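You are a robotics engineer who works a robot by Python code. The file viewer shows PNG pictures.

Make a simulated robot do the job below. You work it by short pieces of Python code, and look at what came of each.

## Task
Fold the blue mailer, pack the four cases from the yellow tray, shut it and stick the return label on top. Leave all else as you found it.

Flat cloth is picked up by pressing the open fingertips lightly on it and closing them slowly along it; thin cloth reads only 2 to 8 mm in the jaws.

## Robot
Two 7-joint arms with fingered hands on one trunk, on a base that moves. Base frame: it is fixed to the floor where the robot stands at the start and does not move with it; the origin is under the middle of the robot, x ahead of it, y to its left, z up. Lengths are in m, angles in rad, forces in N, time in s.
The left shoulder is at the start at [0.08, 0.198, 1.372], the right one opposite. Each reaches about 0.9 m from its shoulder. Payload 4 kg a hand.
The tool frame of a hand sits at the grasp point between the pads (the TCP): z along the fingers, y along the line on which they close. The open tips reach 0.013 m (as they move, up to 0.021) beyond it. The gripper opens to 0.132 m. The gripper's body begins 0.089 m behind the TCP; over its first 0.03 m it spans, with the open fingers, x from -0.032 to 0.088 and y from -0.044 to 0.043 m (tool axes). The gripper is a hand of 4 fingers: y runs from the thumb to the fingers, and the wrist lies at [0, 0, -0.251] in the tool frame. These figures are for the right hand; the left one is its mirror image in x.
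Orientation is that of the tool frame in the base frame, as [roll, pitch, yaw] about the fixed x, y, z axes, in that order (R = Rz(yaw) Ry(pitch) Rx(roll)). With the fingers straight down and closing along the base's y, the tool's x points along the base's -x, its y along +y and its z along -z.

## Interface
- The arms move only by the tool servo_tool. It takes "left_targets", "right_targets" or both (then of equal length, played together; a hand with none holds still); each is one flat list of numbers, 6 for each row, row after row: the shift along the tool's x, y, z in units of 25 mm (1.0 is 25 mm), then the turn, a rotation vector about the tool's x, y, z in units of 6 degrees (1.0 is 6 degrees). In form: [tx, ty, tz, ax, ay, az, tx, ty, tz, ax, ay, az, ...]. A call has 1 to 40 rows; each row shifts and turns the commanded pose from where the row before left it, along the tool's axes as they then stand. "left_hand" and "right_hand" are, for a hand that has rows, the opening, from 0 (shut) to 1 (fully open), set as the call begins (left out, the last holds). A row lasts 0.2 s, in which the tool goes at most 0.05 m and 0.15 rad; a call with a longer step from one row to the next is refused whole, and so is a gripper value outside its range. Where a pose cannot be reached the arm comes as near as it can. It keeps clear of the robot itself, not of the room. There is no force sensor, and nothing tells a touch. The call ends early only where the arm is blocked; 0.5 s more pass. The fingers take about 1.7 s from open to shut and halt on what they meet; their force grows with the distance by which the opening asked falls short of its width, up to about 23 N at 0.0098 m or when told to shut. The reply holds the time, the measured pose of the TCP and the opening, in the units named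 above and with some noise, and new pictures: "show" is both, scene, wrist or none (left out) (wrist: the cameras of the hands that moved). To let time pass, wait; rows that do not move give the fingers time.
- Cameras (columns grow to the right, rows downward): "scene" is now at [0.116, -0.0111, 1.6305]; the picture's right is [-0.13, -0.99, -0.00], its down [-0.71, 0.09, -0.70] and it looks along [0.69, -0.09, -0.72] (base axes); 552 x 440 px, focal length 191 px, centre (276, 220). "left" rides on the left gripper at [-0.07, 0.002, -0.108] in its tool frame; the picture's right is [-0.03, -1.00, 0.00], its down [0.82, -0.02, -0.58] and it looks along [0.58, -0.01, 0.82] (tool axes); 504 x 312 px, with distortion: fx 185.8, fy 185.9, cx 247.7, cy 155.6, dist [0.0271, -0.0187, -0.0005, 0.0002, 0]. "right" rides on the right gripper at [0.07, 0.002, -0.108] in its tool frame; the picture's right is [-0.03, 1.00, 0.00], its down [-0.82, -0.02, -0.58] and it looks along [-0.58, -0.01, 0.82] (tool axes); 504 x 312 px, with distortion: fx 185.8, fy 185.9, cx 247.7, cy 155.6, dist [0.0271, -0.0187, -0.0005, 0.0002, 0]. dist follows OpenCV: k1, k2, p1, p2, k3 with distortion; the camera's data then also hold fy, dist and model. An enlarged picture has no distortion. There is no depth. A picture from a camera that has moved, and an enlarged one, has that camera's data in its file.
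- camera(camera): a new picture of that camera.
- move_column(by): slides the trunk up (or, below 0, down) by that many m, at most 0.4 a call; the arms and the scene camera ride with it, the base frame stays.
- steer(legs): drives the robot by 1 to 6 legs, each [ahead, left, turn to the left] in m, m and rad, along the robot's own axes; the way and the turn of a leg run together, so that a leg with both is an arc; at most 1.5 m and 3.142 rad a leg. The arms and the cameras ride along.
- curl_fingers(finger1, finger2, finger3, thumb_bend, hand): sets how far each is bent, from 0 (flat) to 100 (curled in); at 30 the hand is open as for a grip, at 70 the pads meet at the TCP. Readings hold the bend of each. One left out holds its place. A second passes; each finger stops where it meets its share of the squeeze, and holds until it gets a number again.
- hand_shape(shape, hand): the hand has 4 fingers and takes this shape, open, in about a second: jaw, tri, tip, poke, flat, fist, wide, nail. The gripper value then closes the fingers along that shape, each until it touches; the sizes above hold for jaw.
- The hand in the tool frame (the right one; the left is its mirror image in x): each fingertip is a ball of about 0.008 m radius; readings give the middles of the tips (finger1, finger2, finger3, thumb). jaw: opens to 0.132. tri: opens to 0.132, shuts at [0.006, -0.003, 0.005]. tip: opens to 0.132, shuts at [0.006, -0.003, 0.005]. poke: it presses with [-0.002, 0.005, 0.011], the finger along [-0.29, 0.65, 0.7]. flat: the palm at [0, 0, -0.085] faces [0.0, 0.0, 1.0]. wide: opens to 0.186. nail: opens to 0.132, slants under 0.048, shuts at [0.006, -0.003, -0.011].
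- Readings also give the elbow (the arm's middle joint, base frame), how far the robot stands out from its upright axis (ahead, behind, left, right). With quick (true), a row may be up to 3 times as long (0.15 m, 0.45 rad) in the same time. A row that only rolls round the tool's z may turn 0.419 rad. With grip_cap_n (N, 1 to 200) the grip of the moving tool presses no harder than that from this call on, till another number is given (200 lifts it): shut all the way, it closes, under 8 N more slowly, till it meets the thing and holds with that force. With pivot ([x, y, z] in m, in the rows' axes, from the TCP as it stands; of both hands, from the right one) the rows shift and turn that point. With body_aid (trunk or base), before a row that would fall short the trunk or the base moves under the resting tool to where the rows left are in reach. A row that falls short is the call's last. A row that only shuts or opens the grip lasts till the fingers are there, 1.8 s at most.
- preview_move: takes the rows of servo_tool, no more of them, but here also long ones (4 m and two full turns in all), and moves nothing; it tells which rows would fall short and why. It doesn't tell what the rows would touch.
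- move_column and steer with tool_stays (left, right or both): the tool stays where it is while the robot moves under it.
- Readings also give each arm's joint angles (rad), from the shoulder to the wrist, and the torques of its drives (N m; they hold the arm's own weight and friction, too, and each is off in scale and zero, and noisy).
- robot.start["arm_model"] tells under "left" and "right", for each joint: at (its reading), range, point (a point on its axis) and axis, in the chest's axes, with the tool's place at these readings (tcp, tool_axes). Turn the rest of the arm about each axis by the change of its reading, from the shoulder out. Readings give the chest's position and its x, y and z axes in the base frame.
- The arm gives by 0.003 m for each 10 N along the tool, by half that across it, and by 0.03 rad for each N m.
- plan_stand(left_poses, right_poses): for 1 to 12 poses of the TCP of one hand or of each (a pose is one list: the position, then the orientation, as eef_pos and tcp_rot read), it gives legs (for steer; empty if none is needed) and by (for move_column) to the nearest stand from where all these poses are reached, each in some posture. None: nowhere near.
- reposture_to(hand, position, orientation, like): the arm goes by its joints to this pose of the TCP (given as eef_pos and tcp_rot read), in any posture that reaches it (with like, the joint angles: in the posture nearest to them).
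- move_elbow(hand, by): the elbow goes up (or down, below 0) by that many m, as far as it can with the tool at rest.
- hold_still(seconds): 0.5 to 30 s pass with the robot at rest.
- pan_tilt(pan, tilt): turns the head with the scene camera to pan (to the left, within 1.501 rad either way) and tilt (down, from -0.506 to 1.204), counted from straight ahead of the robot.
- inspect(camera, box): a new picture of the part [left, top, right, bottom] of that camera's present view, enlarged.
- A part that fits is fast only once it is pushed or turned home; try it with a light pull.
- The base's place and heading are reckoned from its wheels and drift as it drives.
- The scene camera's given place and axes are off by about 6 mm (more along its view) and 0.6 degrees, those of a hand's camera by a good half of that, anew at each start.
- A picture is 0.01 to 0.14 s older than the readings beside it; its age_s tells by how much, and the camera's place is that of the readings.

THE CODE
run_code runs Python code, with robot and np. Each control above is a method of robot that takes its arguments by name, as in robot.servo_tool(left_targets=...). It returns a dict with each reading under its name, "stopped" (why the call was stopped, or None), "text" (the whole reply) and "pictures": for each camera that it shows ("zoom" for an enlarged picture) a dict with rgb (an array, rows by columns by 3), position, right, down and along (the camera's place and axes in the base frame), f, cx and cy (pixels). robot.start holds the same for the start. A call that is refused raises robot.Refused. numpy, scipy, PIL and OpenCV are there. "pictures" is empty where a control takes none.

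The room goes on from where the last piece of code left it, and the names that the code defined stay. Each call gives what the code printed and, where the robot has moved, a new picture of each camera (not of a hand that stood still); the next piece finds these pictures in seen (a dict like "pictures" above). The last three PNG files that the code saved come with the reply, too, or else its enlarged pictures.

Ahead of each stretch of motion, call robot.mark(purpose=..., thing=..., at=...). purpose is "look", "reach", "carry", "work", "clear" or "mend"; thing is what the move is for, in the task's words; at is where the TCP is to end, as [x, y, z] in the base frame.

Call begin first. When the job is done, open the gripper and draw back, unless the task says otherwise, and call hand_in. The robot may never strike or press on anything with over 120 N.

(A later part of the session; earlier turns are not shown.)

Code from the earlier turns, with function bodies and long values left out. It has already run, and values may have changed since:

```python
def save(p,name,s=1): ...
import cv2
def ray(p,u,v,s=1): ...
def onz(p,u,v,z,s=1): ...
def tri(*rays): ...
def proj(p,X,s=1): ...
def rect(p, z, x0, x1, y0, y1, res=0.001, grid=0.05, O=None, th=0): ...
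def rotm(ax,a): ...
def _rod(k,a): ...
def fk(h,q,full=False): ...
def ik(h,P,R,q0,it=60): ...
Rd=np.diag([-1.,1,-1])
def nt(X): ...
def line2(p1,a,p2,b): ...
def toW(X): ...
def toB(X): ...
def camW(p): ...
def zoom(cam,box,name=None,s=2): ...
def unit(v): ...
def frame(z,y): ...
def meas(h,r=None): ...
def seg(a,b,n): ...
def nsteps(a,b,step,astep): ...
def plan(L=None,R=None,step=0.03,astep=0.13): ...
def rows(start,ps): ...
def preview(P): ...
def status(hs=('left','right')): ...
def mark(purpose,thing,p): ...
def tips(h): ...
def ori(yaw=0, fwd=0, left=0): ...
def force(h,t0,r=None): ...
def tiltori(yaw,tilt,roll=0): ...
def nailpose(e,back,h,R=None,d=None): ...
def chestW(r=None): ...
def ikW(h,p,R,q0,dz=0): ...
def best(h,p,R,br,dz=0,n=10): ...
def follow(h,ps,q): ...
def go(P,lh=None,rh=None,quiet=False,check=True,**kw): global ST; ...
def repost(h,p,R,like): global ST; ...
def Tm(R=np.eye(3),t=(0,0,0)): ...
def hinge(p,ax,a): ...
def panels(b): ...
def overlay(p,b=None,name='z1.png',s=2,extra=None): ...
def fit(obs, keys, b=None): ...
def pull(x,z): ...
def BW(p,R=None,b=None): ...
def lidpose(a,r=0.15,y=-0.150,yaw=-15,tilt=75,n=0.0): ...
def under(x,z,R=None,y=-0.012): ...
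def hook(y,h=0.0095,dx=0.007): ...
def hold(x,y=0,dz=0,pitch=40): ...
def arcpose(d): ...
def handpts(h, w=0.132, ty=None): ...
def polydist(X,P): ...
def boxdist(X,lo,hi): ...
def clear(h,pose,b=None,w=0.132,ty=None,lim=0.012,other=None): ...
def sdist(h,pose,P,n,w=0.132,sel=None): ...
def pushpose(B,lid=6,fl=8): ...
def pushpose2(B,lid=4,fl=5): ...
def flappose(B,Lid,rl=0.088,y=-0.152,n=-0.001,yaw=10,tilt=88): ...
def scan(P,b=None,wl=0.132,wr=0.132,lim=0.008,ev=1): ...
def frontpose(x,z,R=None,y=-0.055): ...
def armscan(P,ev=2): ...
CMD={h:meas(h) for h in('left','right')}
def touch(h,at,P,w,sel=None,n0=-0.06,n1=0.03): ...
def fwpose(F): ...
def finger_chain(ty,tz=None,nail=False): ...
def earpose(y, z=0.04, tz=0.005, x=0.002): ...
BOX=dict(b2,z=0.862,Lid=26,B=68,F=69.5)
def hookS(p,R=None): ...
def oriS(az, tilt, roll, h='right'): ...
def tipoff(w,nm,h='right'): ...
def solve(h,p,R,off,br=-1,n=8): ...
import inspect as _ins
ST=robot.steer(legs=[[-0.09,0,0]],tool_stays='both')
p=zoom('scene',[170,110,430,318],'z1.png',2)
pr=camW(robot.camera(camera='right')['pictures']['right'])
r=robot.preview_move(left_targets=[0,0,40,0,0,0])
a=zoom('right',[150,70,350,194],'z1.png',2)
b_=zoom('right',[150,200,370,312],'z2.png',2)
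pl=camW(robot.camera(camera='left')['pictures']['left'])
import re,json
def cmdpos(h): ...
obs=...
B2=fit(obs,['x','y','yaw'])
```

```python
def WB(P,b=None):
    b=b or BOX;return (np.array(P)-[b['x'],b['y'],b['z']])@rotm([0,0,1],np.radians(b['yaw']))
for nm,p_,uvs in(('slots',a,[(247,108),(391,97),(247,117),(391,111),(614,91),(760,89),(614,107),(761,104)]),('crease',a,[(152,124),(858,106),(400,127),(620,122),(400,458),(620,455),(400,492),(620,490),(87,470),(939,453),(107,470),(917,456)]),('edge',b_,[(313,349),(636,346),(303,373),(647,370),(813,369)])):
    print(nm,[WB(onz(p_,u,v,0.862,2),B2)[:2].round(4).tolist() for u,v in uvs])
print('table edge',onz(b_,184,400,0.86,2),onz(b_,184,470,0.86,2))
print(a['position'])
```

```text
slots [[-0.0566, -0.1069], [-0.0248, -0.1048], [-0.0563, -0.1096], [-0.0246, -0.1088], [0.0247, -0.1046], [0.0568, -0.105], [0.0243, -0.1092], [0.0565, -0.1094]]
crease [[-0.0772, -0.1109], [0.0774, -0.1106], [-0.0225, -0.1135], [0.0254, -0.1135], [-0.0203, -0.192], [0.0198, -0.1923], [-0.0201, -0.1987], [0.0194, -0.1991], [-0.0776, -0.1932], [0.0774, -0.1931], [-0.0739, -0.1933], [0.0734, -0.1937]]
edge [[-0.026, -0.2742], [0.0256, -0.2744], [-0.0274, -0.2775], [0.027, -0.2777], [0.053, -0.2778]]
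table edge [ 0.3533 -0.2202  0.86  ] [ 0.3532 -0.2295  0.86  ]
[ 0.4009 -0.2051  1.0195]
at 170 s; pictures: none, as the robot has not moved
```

```python
B2=fit(obs,['x','y','yaw','z'])
BOX.update(x=float(B2['x']),y=float(B2['y']),yaw=float(B2['yaw']))
for h in('left','right'):
    p_=cmdpos(h);CMD[h]=(p_,rotm([0,0,1],0.0)@CMD[h][1])
print(panels(BOX)['iR'].round(4))
HL=(CMD['left'][0]+[0,0,-0.007],CMD['left'][1])
Rh=oriS(14,66,80);f3=tipoff(0.132,'f3')
def hk(p,R): return (np.array(p)-R@f3,R)
w0=hk([0.335,-0.240,0.885],oriS(12,64,55));w1=hk([0.334,-0.232,0.842],Rh);w2=hk([0.338,-0.193,0.837],Rh)
P=plan(L=[HL],R=[w0,w1,w2],step=[0.03,0.02,0.015]);preview(P);scan(P,wl=0.027,wr=lambda i:min(0.132,0.06+0.012*i));armscan({'right':P['right']})
```

```text
{'x': 0.4336, 'y': 0.0492, 'yaw': -7.1074, 'z': 0.8681} res mm [ 0.1  0.3 -0.4  0.9  0.6  0.6 -0.3  0.5 -0.9 -1.1  0.9 -1.1]
[[ 0.3383 -0.1377  0.862 ]
 [ 0.3327 -0.2109  0.862 ]
 [ 0.4677 -0.2277  0.862 ]
 [ 0.4802 -0.1554  0.862 ]]
15 rows: every row is in reach
left fingertips at the last pose, as now bent (base frame): [[0.72, 0.012, 0.864], [0.756, 0.013, 0.869], [0.756, 0.055, 0.869], [0.719, 0.055, 0.864]]
right fingertips at the last pose, as now bent (base frame): [[0.646, -0.234, 0.944], [0.681, -0.24, 0.938], [0.666, -0.268, 0.87], [0.63, -0.263, 0.875]]
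0 {'left': {'floor': ('f1tip', -1), 'table': ('f1tip', 2)}}
1 {'left': {'floor': ('f1tip', -2), 'table': ('f1tip', 1)}}
2 {'left': {'floor': ('f1tip', -3), 'table': ('f1tip', 0)}}
3 {'left': {'floor': ('f1tip', -3), 'table': ('f1tip', 0)}}
4 {'left': {'floor': ('f1tip', -4), 'table': ('f1tip', -1)}}
5 {'left': {'floor': ('f1tip', -5), 'table': ('f1tip', -2)}}
6 {'left': {'floor': ('f1tip', -6), 'table': ('f1tip', -3)}}
7 {'left': {'floor': ('f1tip', -7), 'table': ('f1tip', -4)}}
8 {'left': {'floor': ('f1tip', -7), 'table': ('f1tip', -4)}}
9 {'left': {'floor': ('f1tip', -7), 'table': ('f1tip', -4)}}
10 {'left': {'floor': ('f1tip', -7), 'table': ('f1tip', -4)}}
11 {'left': {'floor': ('f1tip', -7), 'table': ('f1tip', -4)}}
12 {'left': {'floor': ('f1tip', -7), 'table': ('f1tip', -4)}, 'right': {'table': ('f3tip', 8)}}
13 {'left': {'floor': ('f1tip', -7), 'table': ('f1tip', -4)}, 'right': {'iR': ('f32', 6), 'table': ('f3tip', 6)}}
14 {'left': {'floor': ('f1tip', -7), 'table': ('f1tip', -4)}, 'right': {'iR': ('f31', -2), 'table': ('f3tip', 5)}}
r 0 [ 0.403 -0.155  0.91 ] [ 0.43 -0.14  0.96  0.61  1.77 -2.18  0.38] j3 [-0.03 -0.18  1.2 ] j4 [ 0.1  -0.25  1.11] 
r 2 [ 0.393 -0.174  0.922] [ 0.49 -0.17  0.97  0.67  1.84 -2.27  0.2 ] j3 [-0.04 -0.18  1.2 ] j4 [ 0.09 -0.25  1.11] 
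r 4 [ 0.383 -0.192  0.934] [ 0.55 -0.2   0.98  0.72  1.92 -2.36  0.04] j3 [-0.04 -0.18  1.2 ] j4 [ 0.08 -0.25  1.11] 
r 6 [ 0.373 -0.211  0.945] [ 0.61 -0.2   0.98  0.75  2.01 -2.46 -0.12] j3 [-0.04 -0.17  1.2 ] j4 [ 0.08 -0.26  1.11] 
r 8 [ 0.36  -0.216  0.942] [ 0.65 -0.23  0.95  0.8   2.06 -2.51 -0.32] j3 [-0.04 -0.17  1.2 ] j4 [ 0.07 -0.25  1.1 ] 
r 10 [ 0.344 -0.209  0.923] [ 0.67 -0.26  0.87  0.89  2.05 -2.49 -0.57] j3 [-0.05 -0.17  1.2 ] j4 [ 0.05 -0.24  1.09] 
r 12 [ 0.337 -0.192  0.912] [ 0.65 -0.3   0.82  0.96  2.02 -2.43 -0.72] j3 [-0.05 -0.16  1.21] j4 [ 0.04 -0.23  1.08] 
r 14 [ 0.34  -0.166  0.908] [ 0.59 -0.33  0.8   1.02  1.97 -2.33 -0.76] j3 [-0.06 -0.16  1.21] j4 [ 0.03 -0.22  1.07]
at 170 s; pictures: scene
```

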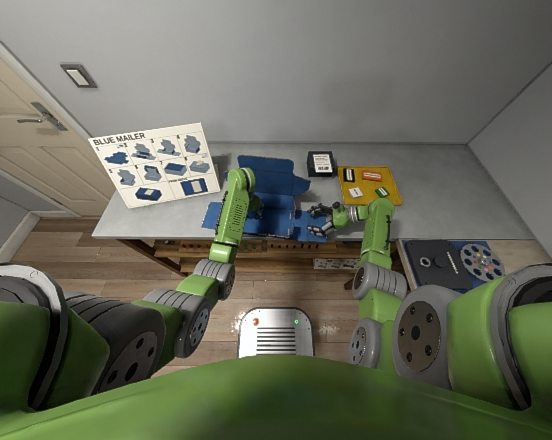

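```python
HY=0.1155
def sideR(tilt,h='right',az=0,roll=90): return oriS(az,tilt,roll,h)
def spose(u,z,tilt,w,which='out',x=0.0,h='right',az=0,roll=90,b=None):
    # outer (thumb,f3) or inner (f1,f2) tip pair's middle at u (inward of the side crease), z in the box frame
    s=-1 if h=='right' else 1;R=sideR(tilt,h,az,roll);t=w/2+0.008
    o=np.array([0,{'out':-t,'in':t,'mid':0}[which],np.interp(t,[0.074,0.101],[0.005,-0.013])])
    return BW(np.array([x,s*(HY-u),z])-R@o,R,b)
def under(th,s,off=0.010):
    t=np.radians(th);return (-s*np.cos(t)-off*np.sin(t),s*np.sin(t)-off*np.cos(t))
def onin(psi,d,off=0.009):
    t=np.radians(psi);return (0.003+d*np.sin(t)-off*np.cos(t),0.078+d*np.cos(t)+off*np.sin(t))
print(np.round(sideR(0)-Rd,3))
w2=hk([0.340,-0.196,0.835],Rh);w3=hk([0.341,-0.194,0.868],oriS(12,66,84))
A=[w0,w1,w2,w3,
   spose(*under(18,0.137),66,0.132,x=-0.068,az=2),
   spose(*under(32,0.135),66,0.132,x=-0.04),
   spose(*under(50,0.133),68,0.132,x=-0.015),
   spose(*under(68,0.133),68,0.132,x=-0.004),
   spose(*under(86,0.133),66,0.132,x=0)]
P=plan(L=[HL],R=A,step=[0.03,0.025,0.02,0.015,0.02,0.025,0.025,0.025,0.02]);preview(P)
def wallfor(i):
    p,R=P['right'][i];t=WB(p+R@f3);u=t[1]+HY
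    th=np.degrees(np.arctan2(t[2],-u)+np.arcsin(0.010/np.hypot(u,t[2])))
    return dict(BOX,oR=max(0,th) if i>=12 else 0)
scan({'right':P['right']},b=wallfor,wl=0.027,wr=lambda i:min(0.132,0.06+0.012*i));armscan({'right':P['right']},3)
```

```text
[[0. 0. 0.]
 [0. 0. 0.]
 [0. 0. 0.]]
28 rows: every row is in reach
left fingertips at the last pose, as now bent (base frame): [[0.72, 0.012, 0.864], [0.756, 0.013, 0.869], [0.756, 0.055, 0.869], [0.719, 0.055, 0.864]]
right fingertips at the last pose, as now bent (base frame): [[0.699, -0.119, 1.097], [0.735, -0.118, 1.097], [0.736, -0.148, 1.028], [0.7, -0.15, 1.027]]
12 {'right': {'table': ('f3tip', 6)}}
13 {'right': {'iR': ('f31', 1), 'table': ('f3tip', 3)}}
14 {'right': {'iR': ('f31', -7), 'table': ('f3tip', 3)}}
15 {'right': {'iR': ('f32', -11), 'table': ('f3tip', 2)}}
16 {'right': {'iR': ('f32', -10), 'table': ('f3tip', 5)}}
17 {'right': {'iR': ('f32', -8)}}
18 {'right': {'iR': ('f32', -6)}}
19 {'right': {'iR': ('f32', -4)}}
20 {'right': {'iR': ('f32', -2)}}
21 {'right': {'iR': ('f3tip', 1)}}
22 {'right': {'iR': ('f3tip', 1)}}
23 {'right': {'iR': ('thtip', 1)}}
24 {'right': {'iR': ('thtip', 1)}}
25 {'right': {'iR': ('thtip', 1)}}
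26 {'right': {'iR': ('thtip', 1)}}
27 {'right': {'iR': ('thtip', 1)}}
r 0 [ 0.403 -0.155  0.91 ] [ 0.43 -0.14  0.96  0.61  1.77 -2.18  0.38] j3 [-0.03 -0.18  1.2 ] j4 [ 0.1  -0.25  1.11] 
r 3 [ 0.388 -0.183  0.928] [ 0.52 -0.19  0.98  0.7   1.87 -2.31  0.12] j3 [-0.04 -0.18  1.2 ] j4 [ 0.09 -0.25  1.11] 
r 6 [ 0.373 -0.211  0.945] [ 0.61 -0.2   0.98  0.75  2.01 -2.46 -0.12] j3 [-0.04 -0.17  1.2 ] j4 [ 0.08 -0.26  1.11] 
r 9 [ 0.352 -0.212  0.932] [ 0.66 -0.25  0.91  0.85  2.06 -2.5  -0.45] j3 [-0.04 -0.17  1.2 ] j4 [ 0.06 -0.25  1.09] 
r 12 [ 0.339 -0.187  0.91 ] [ 0.63 -0.29  0.8   0.97  2.01 -2.41 -0.74] j3 [-0.05 -0.16  1.21] j4 [ 0.04 -0.23  1.08] 
r 15 [ 0.338 -0.167  0.928] [ 0.58 -0.35  0.85  1.03  2.03 -2.41 -0.72] j3 [-0.06 -0.16  1.21] j4 [ 0.03 -0.22  1.08] 
r 18 [ 0.339 -0.164  0.964] [ 0.56 -0.36  0.94  1.03  2.16 -2.55 -0.67] j3 [-0.06 -0.16  1.21] j4 [ 0.04 -0.23  1.09] 
r 21 [ 0.382 -0.144  1.011] [ 0.46 -0.24  0.98  0.97  2.18 -2.5  -0.58] j3 [-0.05 -0.18  1.2 ] j4 [ 0.08 -0.24  1.1 ] 
r 24 [ 0.411 -0.101  1.052] [ 0.34 -0.2   1.    1.01  2.11 -2.35 -0.55] j3 [-0.04 -0.18  1.2 ] j4 [ 0.09 -0.23  1.11] 
r 27 [ 0.42  -0.059  1.064] [ 0.23 -0.21  1.    1.07  1.99 -2.23 -0.54] j3 [-0.04 -0.19  1.2 ] j4 [ 0.1  -0.22  1.11]
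at 170 s; pictures: scene
```

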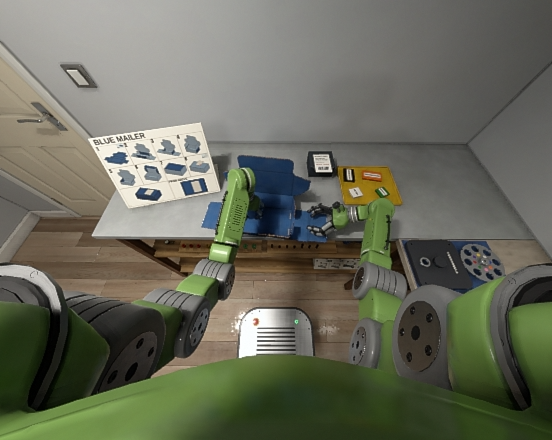

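```python
w2=hk([0.340,-0.199,0.835],Rh);w3=hk([0.341,-0.195,0.868],oriS(12,66,84));A[2]=w2;A[3]=w3
mark('reach','right side wall of the blue mailer',w2[0])
go(plan(L=[HL],R=A[:3],step=[0.03,0.025,0.02]),rh=0.132/0.186,quiet=True)
mark('work','right side wall of the blue mailer',A[5][0])
go(plan(R=A[3:6],step=[0.015,0.02,0.025]))
def look(b=None,box=[190,130,400,298],hs=('right',)):
    global PS,PH
    PS=zoom('scene',box,'z1.png',2)
    if b is not None: overlay(PS,b,'z1.png')
    PH={}
    for k,h in enumerate(hs):
        PH[h]=camW(robot.camera(camera=h)['pictures'][h]);save(PH[h],f'z{k+2}.png',2)
look()
```

```text
right pos [ 0.3672 -0.1545  0.9958] err mm [-0.8 -0.5  1.1] rot err deg [ 0.  -0.  -0.2] w 0.131 q [0.49, -0.304, 1.016, 0.962, 2.18, -2.543, -0.609] tau [0.06, 12.33, 8.92, 6.21, 0.8, 1.11, -0.16]
at 175 s; pictures: scene, right, z1.png, z2.png
```

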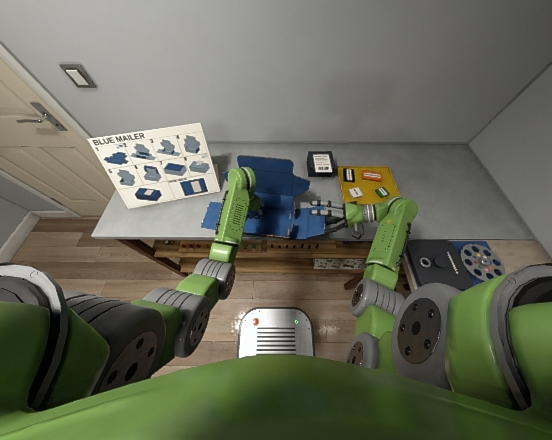

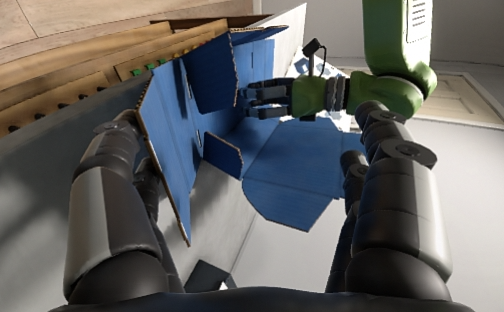

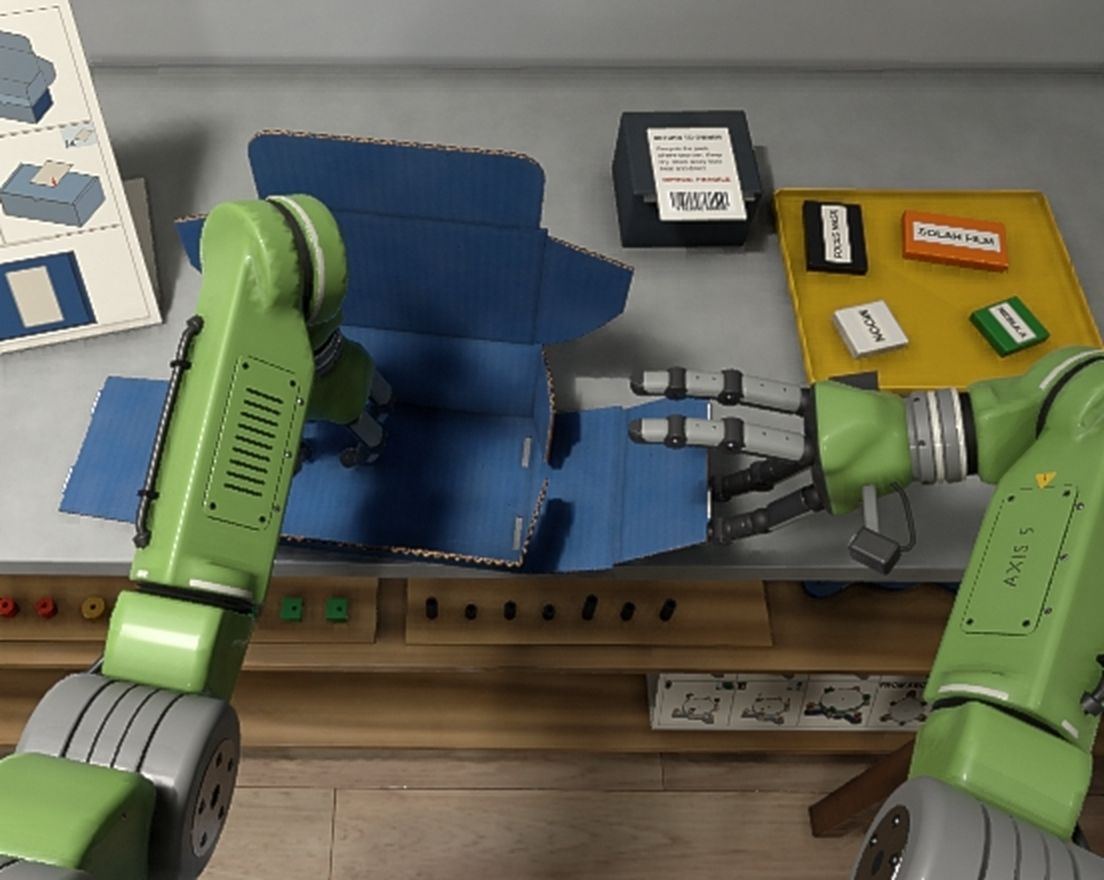

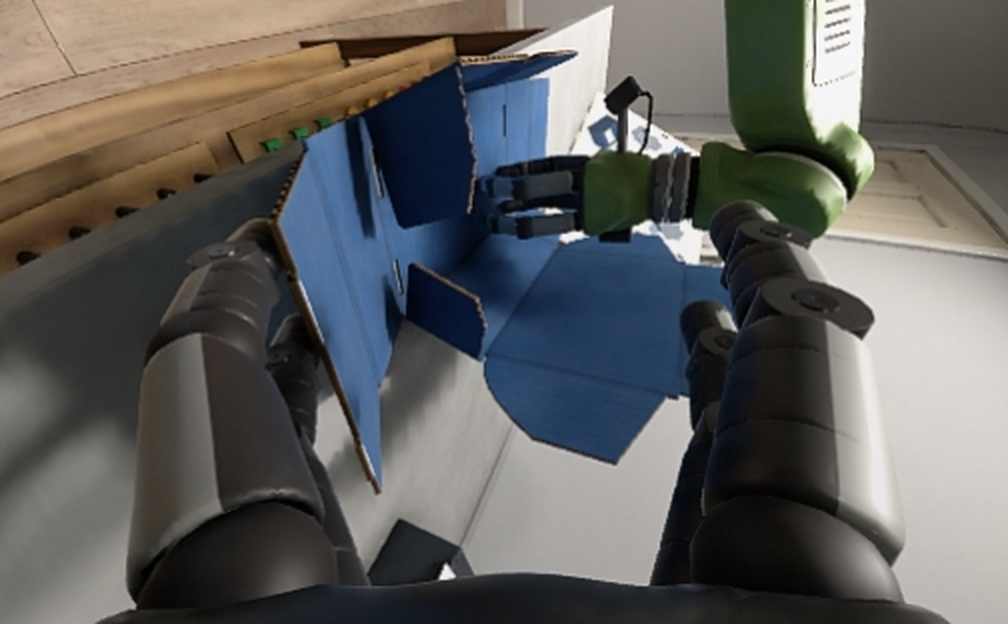

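```python
pr=PH['right']
obs=[(PS,'oR',1,612,568),(PS,'oR',2,622,407),(PS,'iR',1,709,543),(PS,'iR',2,709,399),(pr,'iR',1,272,228),(pr,'iR',2,379,492),(pr,'oR',1,303,141)]
B2=fit(obs,['oR','iR'],dict(BOX,oR=15,sR=12,iR=12))
overlay(PS,B2,'z1.png');overlay(pr,B2,'z2.png')
print(WB(tips('right')).round(3))
```

```text
{'oR': 23.4171, 'iR': 4.7929} res mm [  0.8  -2.7  -1.9  -2.6  -1.9  -5.8  -3.1 -12.6  -2.9   3.8  -4.6   3.4  -3.8   4.6]
[[-0.059 -0.174  0.199]
 [-0.023 -0.175  0.199]
 [-0.023 -0.235  0.064]
 [-0.059 -0.236  0.064]]
at 175 s; pictures: z1.png, z2.png
```

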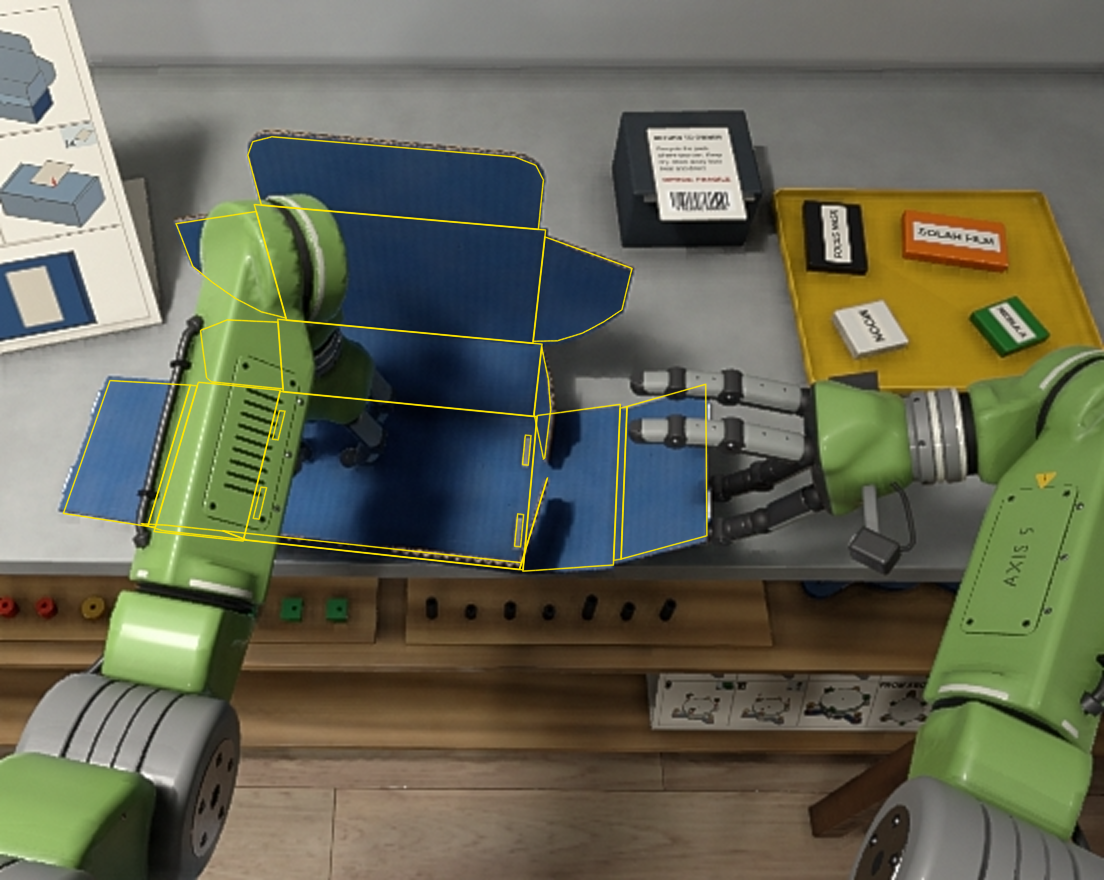

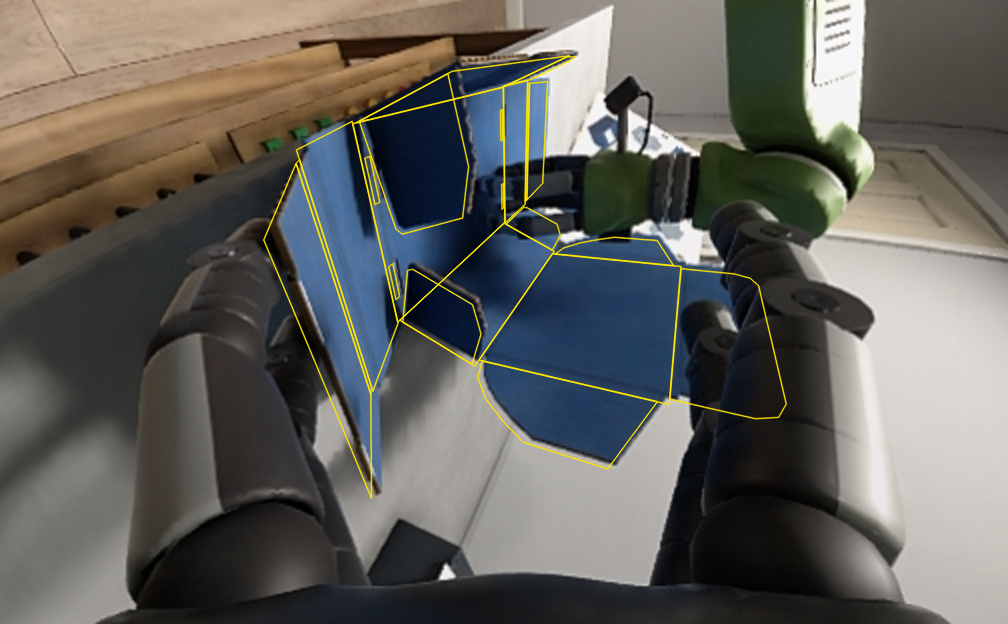

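```python
from scipy.optimize import minimize
LEN=[0.0752,0.0065,0.0755]
def chain(ph):
    a=np.cumsum(ph);D=np.c_[-np.cos(a),np.sin(a)];return np.vstack([[0,0],np.cumsum(D*np.array(LEN)[:,None],0)]),D
def balls(u,z,tilt,w):
    t=w/2+0.008;C=finger_chain(t);rr=[0.012,0.012,0.0105,0.008];S=[]
    for s in(-1,1):
        for i in range(3):
            for f in np.linspace(0,1,7)[1:]:
                q=C[i]+(C[i+1]-C[i])*f;S.append((s*q[0],q[1],rr[i]+(rr[i+1]-rr[i])*f))
    for y in(-0.02,0,0.02):S.append((y,-0.1,0.015))
    S=np.array(S);T=np.radians(tilt);ey=np.array([np.cos(T),np.sin(T)]);ez=np.array([np.sin(T),-np.cos(T)])
    X=np.outer(S[:,0]+t,ey)+np.outer(S[:,1]-C[-1,1],ez)+[u,z];return X,S[:,2]+0.001
def near(X,ph):
    V,D=chain(ph);s=np.clip(np.einsum('ijk,jk->ij',X[:,None]-V[None,:3],D),0,LEN);Q=V[None,:3]+s[...,None]*D[None]
    d=np.linalg.norm(X[:,None]-Q,axis=2);j=d.argmin(1);i=np.arange(len(X));return d[i,j],j,s[i,j],Q[i,j]
def sim(path,ph,mx,mu=0.6,k=0.27,kc=8000,verbose=True):
    ph=np.radians(ph);mx=np.radians(mx);path=np.array(path,float);Xp,_=balls(*path[0]);N=np.zeros(len(Xp));out=[]
    for a,b in zip(path[:-1],path[1:]):
        n=int(max(np.linalg.norm(b[:2]-a[:2])/0.0015,abs(b[2]-a[2])/1.0,abs(b[3]-a[3])/0.002,1))
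        for f in np.linspace(0,1,n+1)[1:]:
            X,r=balls(*(a+(b-a)*f));d,j,s,Q=near(Xp,ph);nn=(Xp-Q)/d[:,None];tt=np.c_[-nn[:,1],nn[:,0]];ac=np.where(N>0)[0]
            def E(p):
                e=0.5*k*np.sum(np.where(p>mx,0.48*p**2-0.48*mx**2+(0.48*mx)**2,(p-0.52*mx)**2))
                dd=near(X,p)[0];e+=0.5*kc*np.sum(np.maximum(r-dd,0)**2)+10*max(p[0]-1.6,0)**2+10*max(-p[0],0)**2+5*np.sum(np.maximum(p[1:]-2.0,0)**2)
                if len(ac):
                    V,D=chain(p);sl=np.einsum('ij,ij->i',(X[ac]-Xp[ac])-(V[j[ac]]+s[ac,None]*D[j[ac]]-Q[ac]),tt[ac]);e+=mu*np.sum(N[ac]*np.sqrt(sl**2+1e-8))
                return e*100
            ph=minimize(E,ph,method='BFGS',options=dict(maxiter=25,gtol=1e-2)).x;mx=np.maximum(mx,ph);d,j,s,Q=near(X,ph);N=0.5*N+0.5*kc*np.maximum(r-d,0);N[N<0.02]=0;Xp=X
        out.append((b,ph.copy()))
        if verbose: print(b.round(3),np.degrees(ph).round(),[('out' if i<18 else 'in' if i<36 else 'palm',int(i%18),int(j[i]),round(s[i],3),round(N[i],1)) for i in np.where(N>0.2)[0]])
    return out
def draw(outs,name='z1.png'):
    im=np.full((500,500*len(outs),3),255,np.uint8)
    for k_,out in enumerate(outs):
        f=lambda p:(int(500*k_+300+p[0]*1800),int(470-p[1]*1800))
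        cv2.line(im,f((-0.16,0)),f((0.1,0)),(0,0,0),1)
        for n,(b,ph) in enumerate(out):
            c=tuple(int(v) for v in np.random.default_rng(n).uniform(0,220,3));V,_=chain(ph)
            for i in range(3):cv2.line(im,f(V[i]),f(V[i+1]),c,2)
            X,r=balls(*b)
            for i in(17,35):cv2.circle(im,f(X[i]),14,c,2)
    save(im,name)
import time
path1=[(-0.12,0.064,66,0.132),(-0.085,0.082,70,0.11),(-0.05,0.088,75,0.085),(-0.028,0.08,80,0.06),(-0.013,0.068,82,0.045),(-0.009,0.06,75,0.045),(-0.009,0.06,50,0.045)]
t0=time.time();o=[sim(path1,[24,10,10],[24,10,10],mu) for mu in(0.4,0.9)];print(time.time()-t0);draw(o)
```

```text
[-0.085  0.082 70.     0.11 ] [12.  5.  5.] []
[-0.05   0.088 75.     0.085] [12.  5.  5.] []
[-0.028  0.08  80.     0.06 ] [12.  5.  5.] []
[-0.013  0.068 82.     0.045] [12.  5.  5.] []
[-0.009  0.06  75.     0.045] [12.  5.  5.] []
[-0.009  0.06  50.     0.045] [12.  5.  5.] []
[-0.085  0.082 70.     0.11 ] [12.  5.  5.] []
[-0.05   0.088 75.     0.085] [12.  5.  5.] []
[-0.028  0.08  80.     0.06 ] [12.  5.  5.] []
[-0.013  0.068 82.     0.045] [12.  5.  5.] []
[-0.009  0.06  75.     0.045] [12.  5.  5.] []
[-0.009  0.06  50.     0.045] [12.  5.  5.] []
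0.7248175144195557
at 175 s; pictures: z1.png
```

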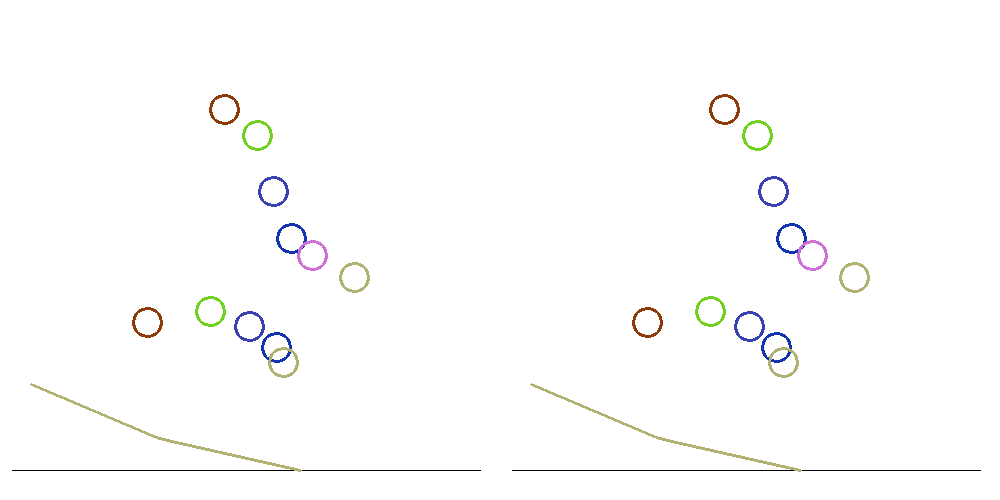

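```python
def sim(path,ph,mx,mu=0.6,k=0.27,kc=6000,verbose=True):
    ph=np.radians(ph);mx=np.radians(mx);path=np.array(path,float);Xp,_=balls(*path[0]);N=np.zeros(len(Xp));out=[]
    for a,b in zip(path[:-1],path[1:]):
        n=int(max(np.linalg.norm(b[:2]-a[:2])/0.0007,abs(b[2]-a[2])/0.6,abs(b[3]-a[3])/0.001,5))
        for f in np.linspace(0,1,n+1)[1:]:
            X,r=balls(*(a+(b-a)*f));d,j,s,Q=near(Xp,ph);nn=(Xp-Q)/d[:,None];tt=np.c_[-nn[:,1],nn[:,0]];ac=np.where(N>0)[0]
            def E(p):
                e=0.5*k*np.sum(np.where(p>mx,0.48*p**2-0.48*mx**2+(0.48*mx)**2,(p-0.52*mx)**2))
                dd=near(X,p)[0];e+=0.5*kc*np.sum(np.maximum(r-dd,0)**2)+10*max(p[0]-1.6,0)**2+10*max(-p[0],0)**2+5*np.sum(np.maximum(p[1:]-2.0,0)**2)
                if len(ac):
                    V,D=chain(p);sl=np.einsum('ij,ij->i',(X[ac]-Xp[ac])-(V[j[ac]]+s[ac,None]*D[j[ac]]-Q[ac]),tt[ac]);e+=mu*np.sum(N[ac]*np.sqrt(sl**2+4e-9))
                return e*100
            ph=minimize(E,ph,method='L-BFGS-B',bounds=[(v-0.025,v+0.025) for v in ph],options=dict(maxiter=20)).x;mx=np.maximum(mx,ph);d,j,s,Q=near(X,ph);N=0.6*N+0.4*kc*np.maximum(r-d,0);N[N<0.02]=0;Xp=X
        out.append((b,ph.copy()))
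        if verbose: print(b.round(3),np.degrees(ph).round(),[('out' if i<18 else 'in' if i<36 else 'palm',int(i%18),int(j[i]),round(float(s[i]),3),round(float(N[i]),1)) for i in np.where(N>0.2)[0]])
    return out
t0=time.time();o=[sim(path1,[26,10,10],[26,10,10],mu) for mu in(0.4,0.9)];print(time.time()-t0);draw(o)
```

```text
[-0.085  0.082 70.     0.11 ] [37. 17. 15.] [('out', 17, 2, 0.037, 0.9)]
[-0.05   0.088 75.     0.085] [57. 20. 15.] [('out', 17, 2, 0.018, 1.8)]
[-0.028  0.08  80.     0.06 ] [75. 15. 10.] [('out', 17, 1, 0.006, 2.4)]
[-0.013  0.068 82.     0.045] [86. 10.  8.] [('out', 17, 0, 0.069, 2.8)]
[-0.009  0.06  75.     0.045] [90. 13. 10.] [('out', 17, 0, 0.06, 2.9), ('in', 17, 2, 0.037, 0.2)]
[-0.009  0.06  50.     0.045] [90. 32. 27.] [('out', 17, 0, 0.06, 0.5), ('in', 17, 2, 0.036, 1.7)]
[-0.085  0.082 70.     0.11 ] [33. 22. 20.] [('out', 17, 2, 0.039, 1.1)]
[-0.05   0.088 75.     0.085] [42. 40. 35.] [('out', 17, 2, 0.03, 2.6)]
[-0.028  0.08  80.     0.06 ] [49. 64. 49.] [('out', 11, 1, 0.006, 10.4), ('out', 12, 2, 0.003, 7.7), ('out', 13, 2, 0.007, 4.9), ('out', 14, 2, 0.012, 2.2), ('out', 15, 2, 0.016, 0.3), ('out', 16, 2, 0.02, 0.2), ('out', 17, 2, 0.024, 0.4)]
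[-0.013  0.068 82.     0.045] [ 52. 103.  87.] [('out', 7, 0, 0.075, 2.1), ('out', 8, 0, 0.075, 32.6), ('out', 9, 0, 0.071, 60.3), ('out', 10, 2, 0.007, 54.0), ('out', 11, 2, 0.01, 55.3), ('out', 12, 2, 0.009, 28.2), ('out', 13, 2, 0.009, 1.9)]
[-0.009  0.06  75.     0.045] [ 53. 116.  88.] [('out', 8, 0, 0.07, 24.8), ('out', 9, 0, 0.066, 49.9), ('out', 10, 2, 0.011, 66.0), ('out', 11, 2, 0.013, 39.5), ('out', 12, 2, 0.012, 12.9)]
[-0.009  0.06  50.     0.045] [ 67.  99. 116.] [('out', 10, 0, 0.073, 6.8), ('out', 11, 0, 0.068, 26.8), ('out', 12, 0, 0.067, 47.1), ('out', 13, 2, 0.011, 60.5), ('out', 14, 0, 0.063, 35.1), ('out', 15, 0, 0.062, 9.9)]
27.57472538948059
at 175 s; pictures: z1.png
```

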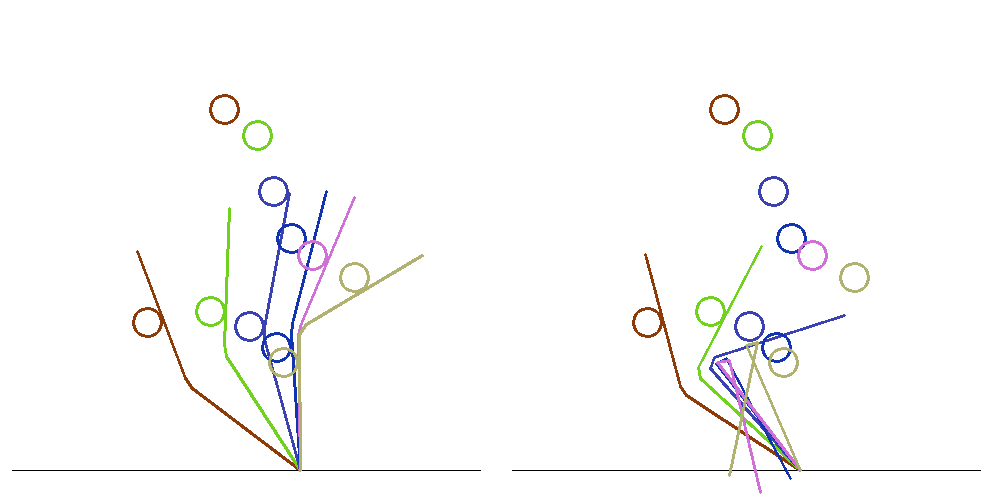

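```python
path2=[(-0.12,0.064,66,0.132),(-0.095,0.048,72,0.132),(-0.07,0.036,78,0.132),(-0.056,0.036,80,0.132),(-0.040,0.05,82,0.132),(-0.022,0.06,85,0.132),(-0.010,0.062,86,0.132),(-0.010,0.062,86,0.046),(-0.009,0.062,55,0.046),(-0.009,0.064,25,0.046),(-0.009,0.062,0,0.046),(-0.009,0.045,0,0.03),(-0.009,0.035,0,0.010)]
t0=time.time();o=[sim(path2,[26,10,10],[26,10,10],mu) for mu in(0.4,1.0)];print(time.time()-t0);draw(o)
```

```text
[-0.095  0.048 72.     0.132] [27.  9.  8.] [('out', 17, 2, 0.023, 0.7)]
[-0.07   0.036 78.     0.132] [33.  6.  5.] [('out', 17, 1, 0.002, 1.0)]
[-0.056  0.036 80.     0.132] [40.  5.  5.] [('out', 17, 0, 0.066, 1.3)]
[-0.04   0.05  82.     0.132] [59.  5.  5.] [('out', 17, 0, 0.063, 2.1)]
[-0.022  0.06  85.     0.132] [78.  5.  5.] [('out', 17, 0, 0.063, 2.8)]
[-0.01   0.062 86.     0.132] [89.  5.  5.] [('out', 17, 0, 0.062, 3.2)]
[-0.01   0.062 86.     0.046] [89.  5.  5.] [('out', 17, 0, 0.062, 3.2)]
[-0.009  0.062 55.     0.046] [90. 27. 23.] [('out', 17, 0, 0.062, 0.9), ('in', 17, 2, 0.039, 1.3)]
[-0.009  0.064 25.     0.046] [90. 47. 41.] [('out', 17, 0, 0.064, 0.4), ('in', 17, 2, 0.043, 2.1)]
[-0.009  0.062  0.     0.046] [90. 63. 56.] [('out', 17, 0, 0.062, 1.4), ('in', 17, 2, 0.049, 2.6)]
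[-0.009  0.045  0.     0.03 ] [89. 77. 70.] [('out', 17, 0, 0.045, 4.5), ('in', 17, 2, 0.044, 3.6)]
[-0.009  0.035  0.     0.01 ] [88. 91. 84.] [('out', 17, 0, 0.035, 8.6), ('in', 17, 2, 0.042, 4.6)]
[-0.095  0.048 72.     0.132] [26. 11.  9.] [('out', 17, 2, 0.023, 0.8)]
[-0.07   0.036 78.     0.132] [33.  6.  5.] [('out', 17, 1, 0.002, 1.1)]
[-0.056  0.036 80.     0.132] [40.  6.  5.] [('out', 17, 0, 0.066, 1.3)]
[-0.04   0.05  82.     0.132] [59.  6.  5.] [('out', 17, 0, 0.063, 2.1)]
[-0.022  0.06  85.     0.132] [78.  6.  5.] [('out', 17, 0, 0.063, 2.8)]
[-0.01   0.062 86.     0.132] [89.  6.  5.] [('out', 17, 0, 0.062, 3.2)]
[-0.01   0.062 86.     0.046] [89.  6.  5.] [('out', 17, 0, 0.062, 3.2)]
[-0.009  0.062 55.     0.046] [90. 27. 22.] [('out', 17, 0, 0.062, 0.3), ('in', 17, 2, 0.039, 1.3)]
[-0.009  0.064 25.     0.046] [92. 47. 38.] [('in', 17, 2, 0.04, 2.2)]
[-0.009  0.062  0.     0.046] [92. 64. 54.] [('in', 17, 2, 0.047, 2.6)]
[-0.009  0.045  0.     0.03 ] [89. 78. 69.] [('out', 17, 0, 0.045, 3.8), ('in', 17, 2, 0.044, 3.5)]
[-0.009  0.035  0.     0.01 ] [88. 95. 80.] [('out', 17, 0, 0.035, 7.5), ('in', 17, 2, 0.041, 4.5)]
19.8118634223938
at 175 s; pictures: z1.png
```

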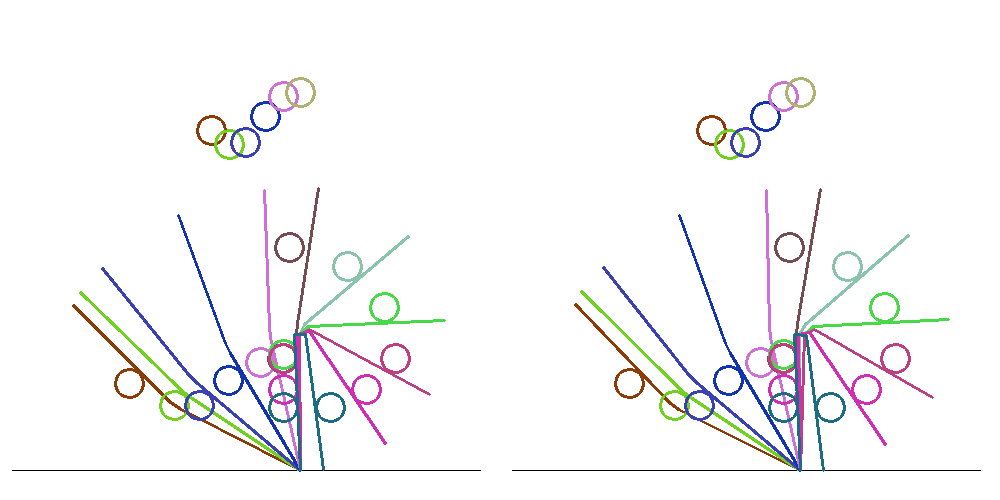

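```python
A=[spose(-0.095,0.048,71,0.132,x=-0.03),spose(-0.07,0.036,76,0.132,x=-0.018),spose(-0.056,0.037,79,0.132,x=-0.01),spose(-0.040,0.05,82,0.132,x=-0.004),spose(-0.022,0.06,85,0.132),spose(-0.010,0.062,88,0.132)]
P=plan(R=A,step=0.015);preview(P);armscan(P,3)
scan(P,b=dict(BOX,oR=91),wl=0.027,wr=0.132,ev=3)
mark('work','right side wall of the blue mailer',A[-1][0])
go(P);look()
```

```text
10 rows: every row is in reach
right fingertips at the last pose, as now bent (base frame): [[0.7, -0.149, 1.072], [0.736, -0.148, 1.072], [0.737, -0.153, 0.925], [0.701, -0.155, 0.925]]
r 0 [ 0.374 -0.145  0.988] [ 0.48 -0.26  0.95  0.94  2.16 -2.48 -0.68] j3 [-0.05 -0.18  1.2 ] j4 [ 0.07 -0.24  1.1 ] 
r 3 [ 0.394 -0.12   0.971] [ 0.42 -0.14  0.79  0.85  2.16 -2.33 -0.85] j3 [-0.03 -0.19  1.2 ] j4 [ 0.09 -0.24  1.09] 
r 6 [ 0.411 -0.099  0.986] [ 0.37 -0.08  0.74  0.8   2.22 -2.26 -0.9 ] j3 [-0.02 -0.19  1.2 ] j4 [ 0.1  -0.24  1.09] 
r 9 [ 0.418 -0.078  0.998] [ 0.32 -0.06  0.71  0.78  2.28 -2.2  -0.95] j3 [-0.02 -0.19  1.2 ] j4 [ 0.11 -0.23  1.09] 
9 {'right': {'eFR': ('thtip', -3), 'eBR': ('f3tip', -2), 'oR': ('f3tip', 2)}}
right pos [ 0.4175 -0.0784  0.9981] err mm [-0.3 -0.7 -0. ] rot err deg [-0.2 -0.  -0. ] w 0.1303 q [0.321, -0.072, 0.721, 0.784, 2.279, -2.201, -0.942] tau [-0.77, 14.31, 9.14, 6.12, 0.95, 0.93, -0.09]
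at 178 s; pictures: scene, right, z1.png, z2.png
```

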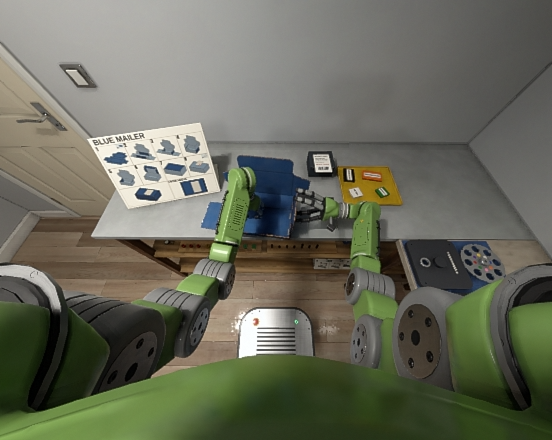

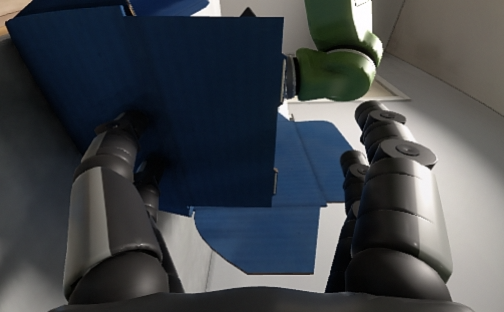

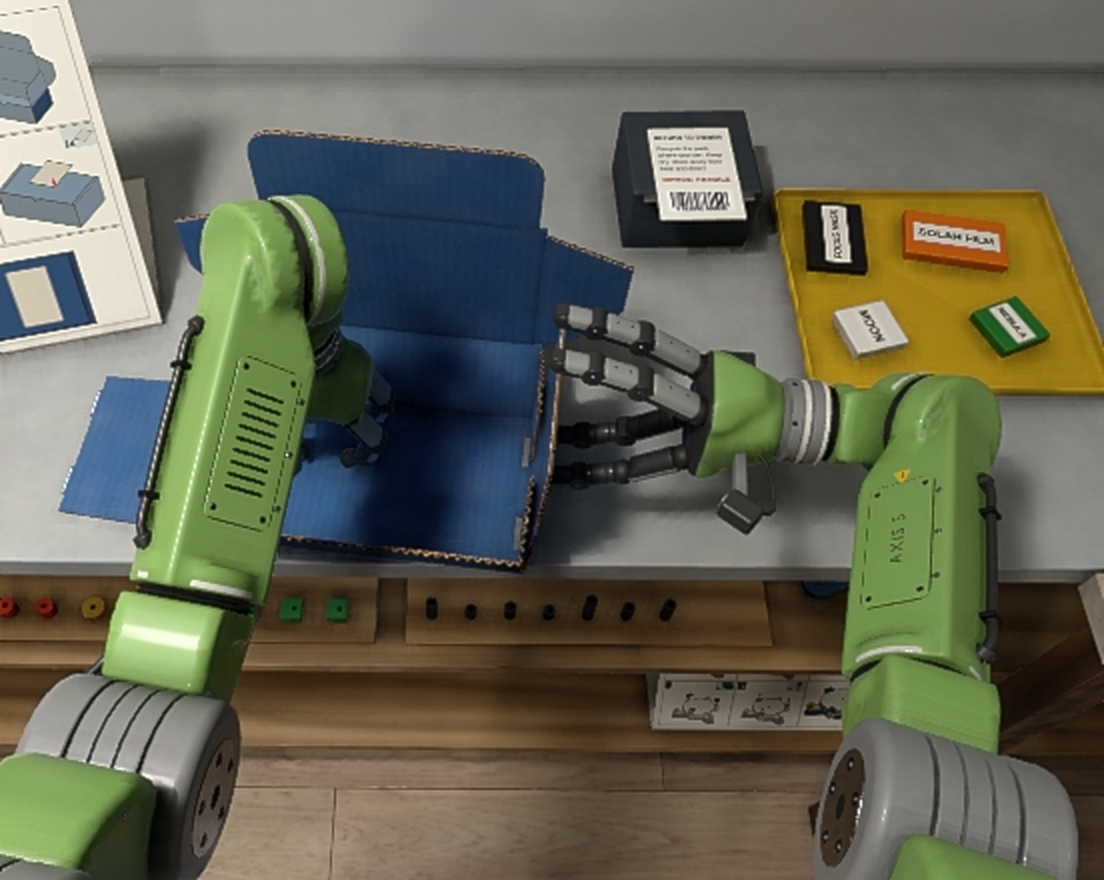

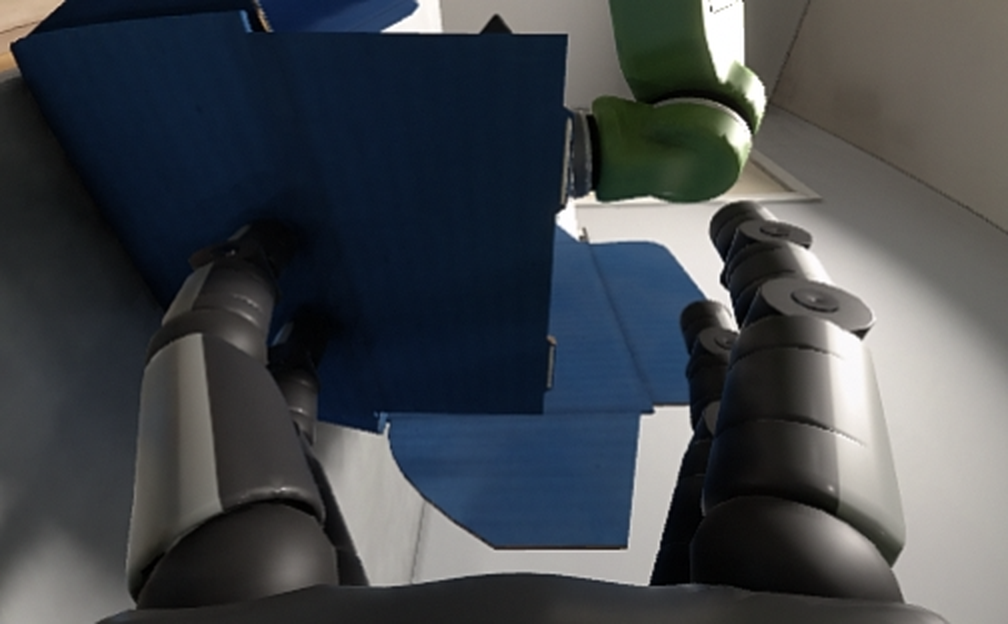

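```python
pr=PH['right']
z=zoom('scene',[275,180,325,245],'z1.png',2)
obs=[(pr,'iR',1,567,35),(pr,'iR',2,544,414),(pr,'oR',1,242,10),(pr,'oR',2,377,434),(pr,'oR',0,12,45)]
B2=fit(obs,['oR','iR','x','y'],dict(BOX,oR=88,sR=3,iR=3,eFR=90,eBR=90))
overlay(z,B2,'z2.png');overlay(pr,B2,'z3.png')
print(WB(panels(B2)['iR']).round(4)+[0,HY,0],WB(tips('right')).round(4)+[0,HY,0])
```

```text
{'oR': 83.6032, 'iR': 3.2414, 'x': 0.432, 'y': 0.0491} res mm [-1.3  3.2 -2.7  0.5 -3.7  2.6 -4.1 -6.5 -1.3 -1. ]
[[-0.0731 -0.0091  0.0812]
 [-0.0696 -0.0092  0.1545]
 [ 0.0664 -0.0092  0.1545]
 [ 0.0699 -0.0091  0.0812]] [[-0.0184 -0.0039  0.2101]
 [ 0.0177 -0.0041  0.21  ]
 [ 0.0179 -0.0111  0.0633]
 [-0.018  -0.0111  0.063 ]]
at 178 s; pictures: z1.png, z2.png, z3.png
```

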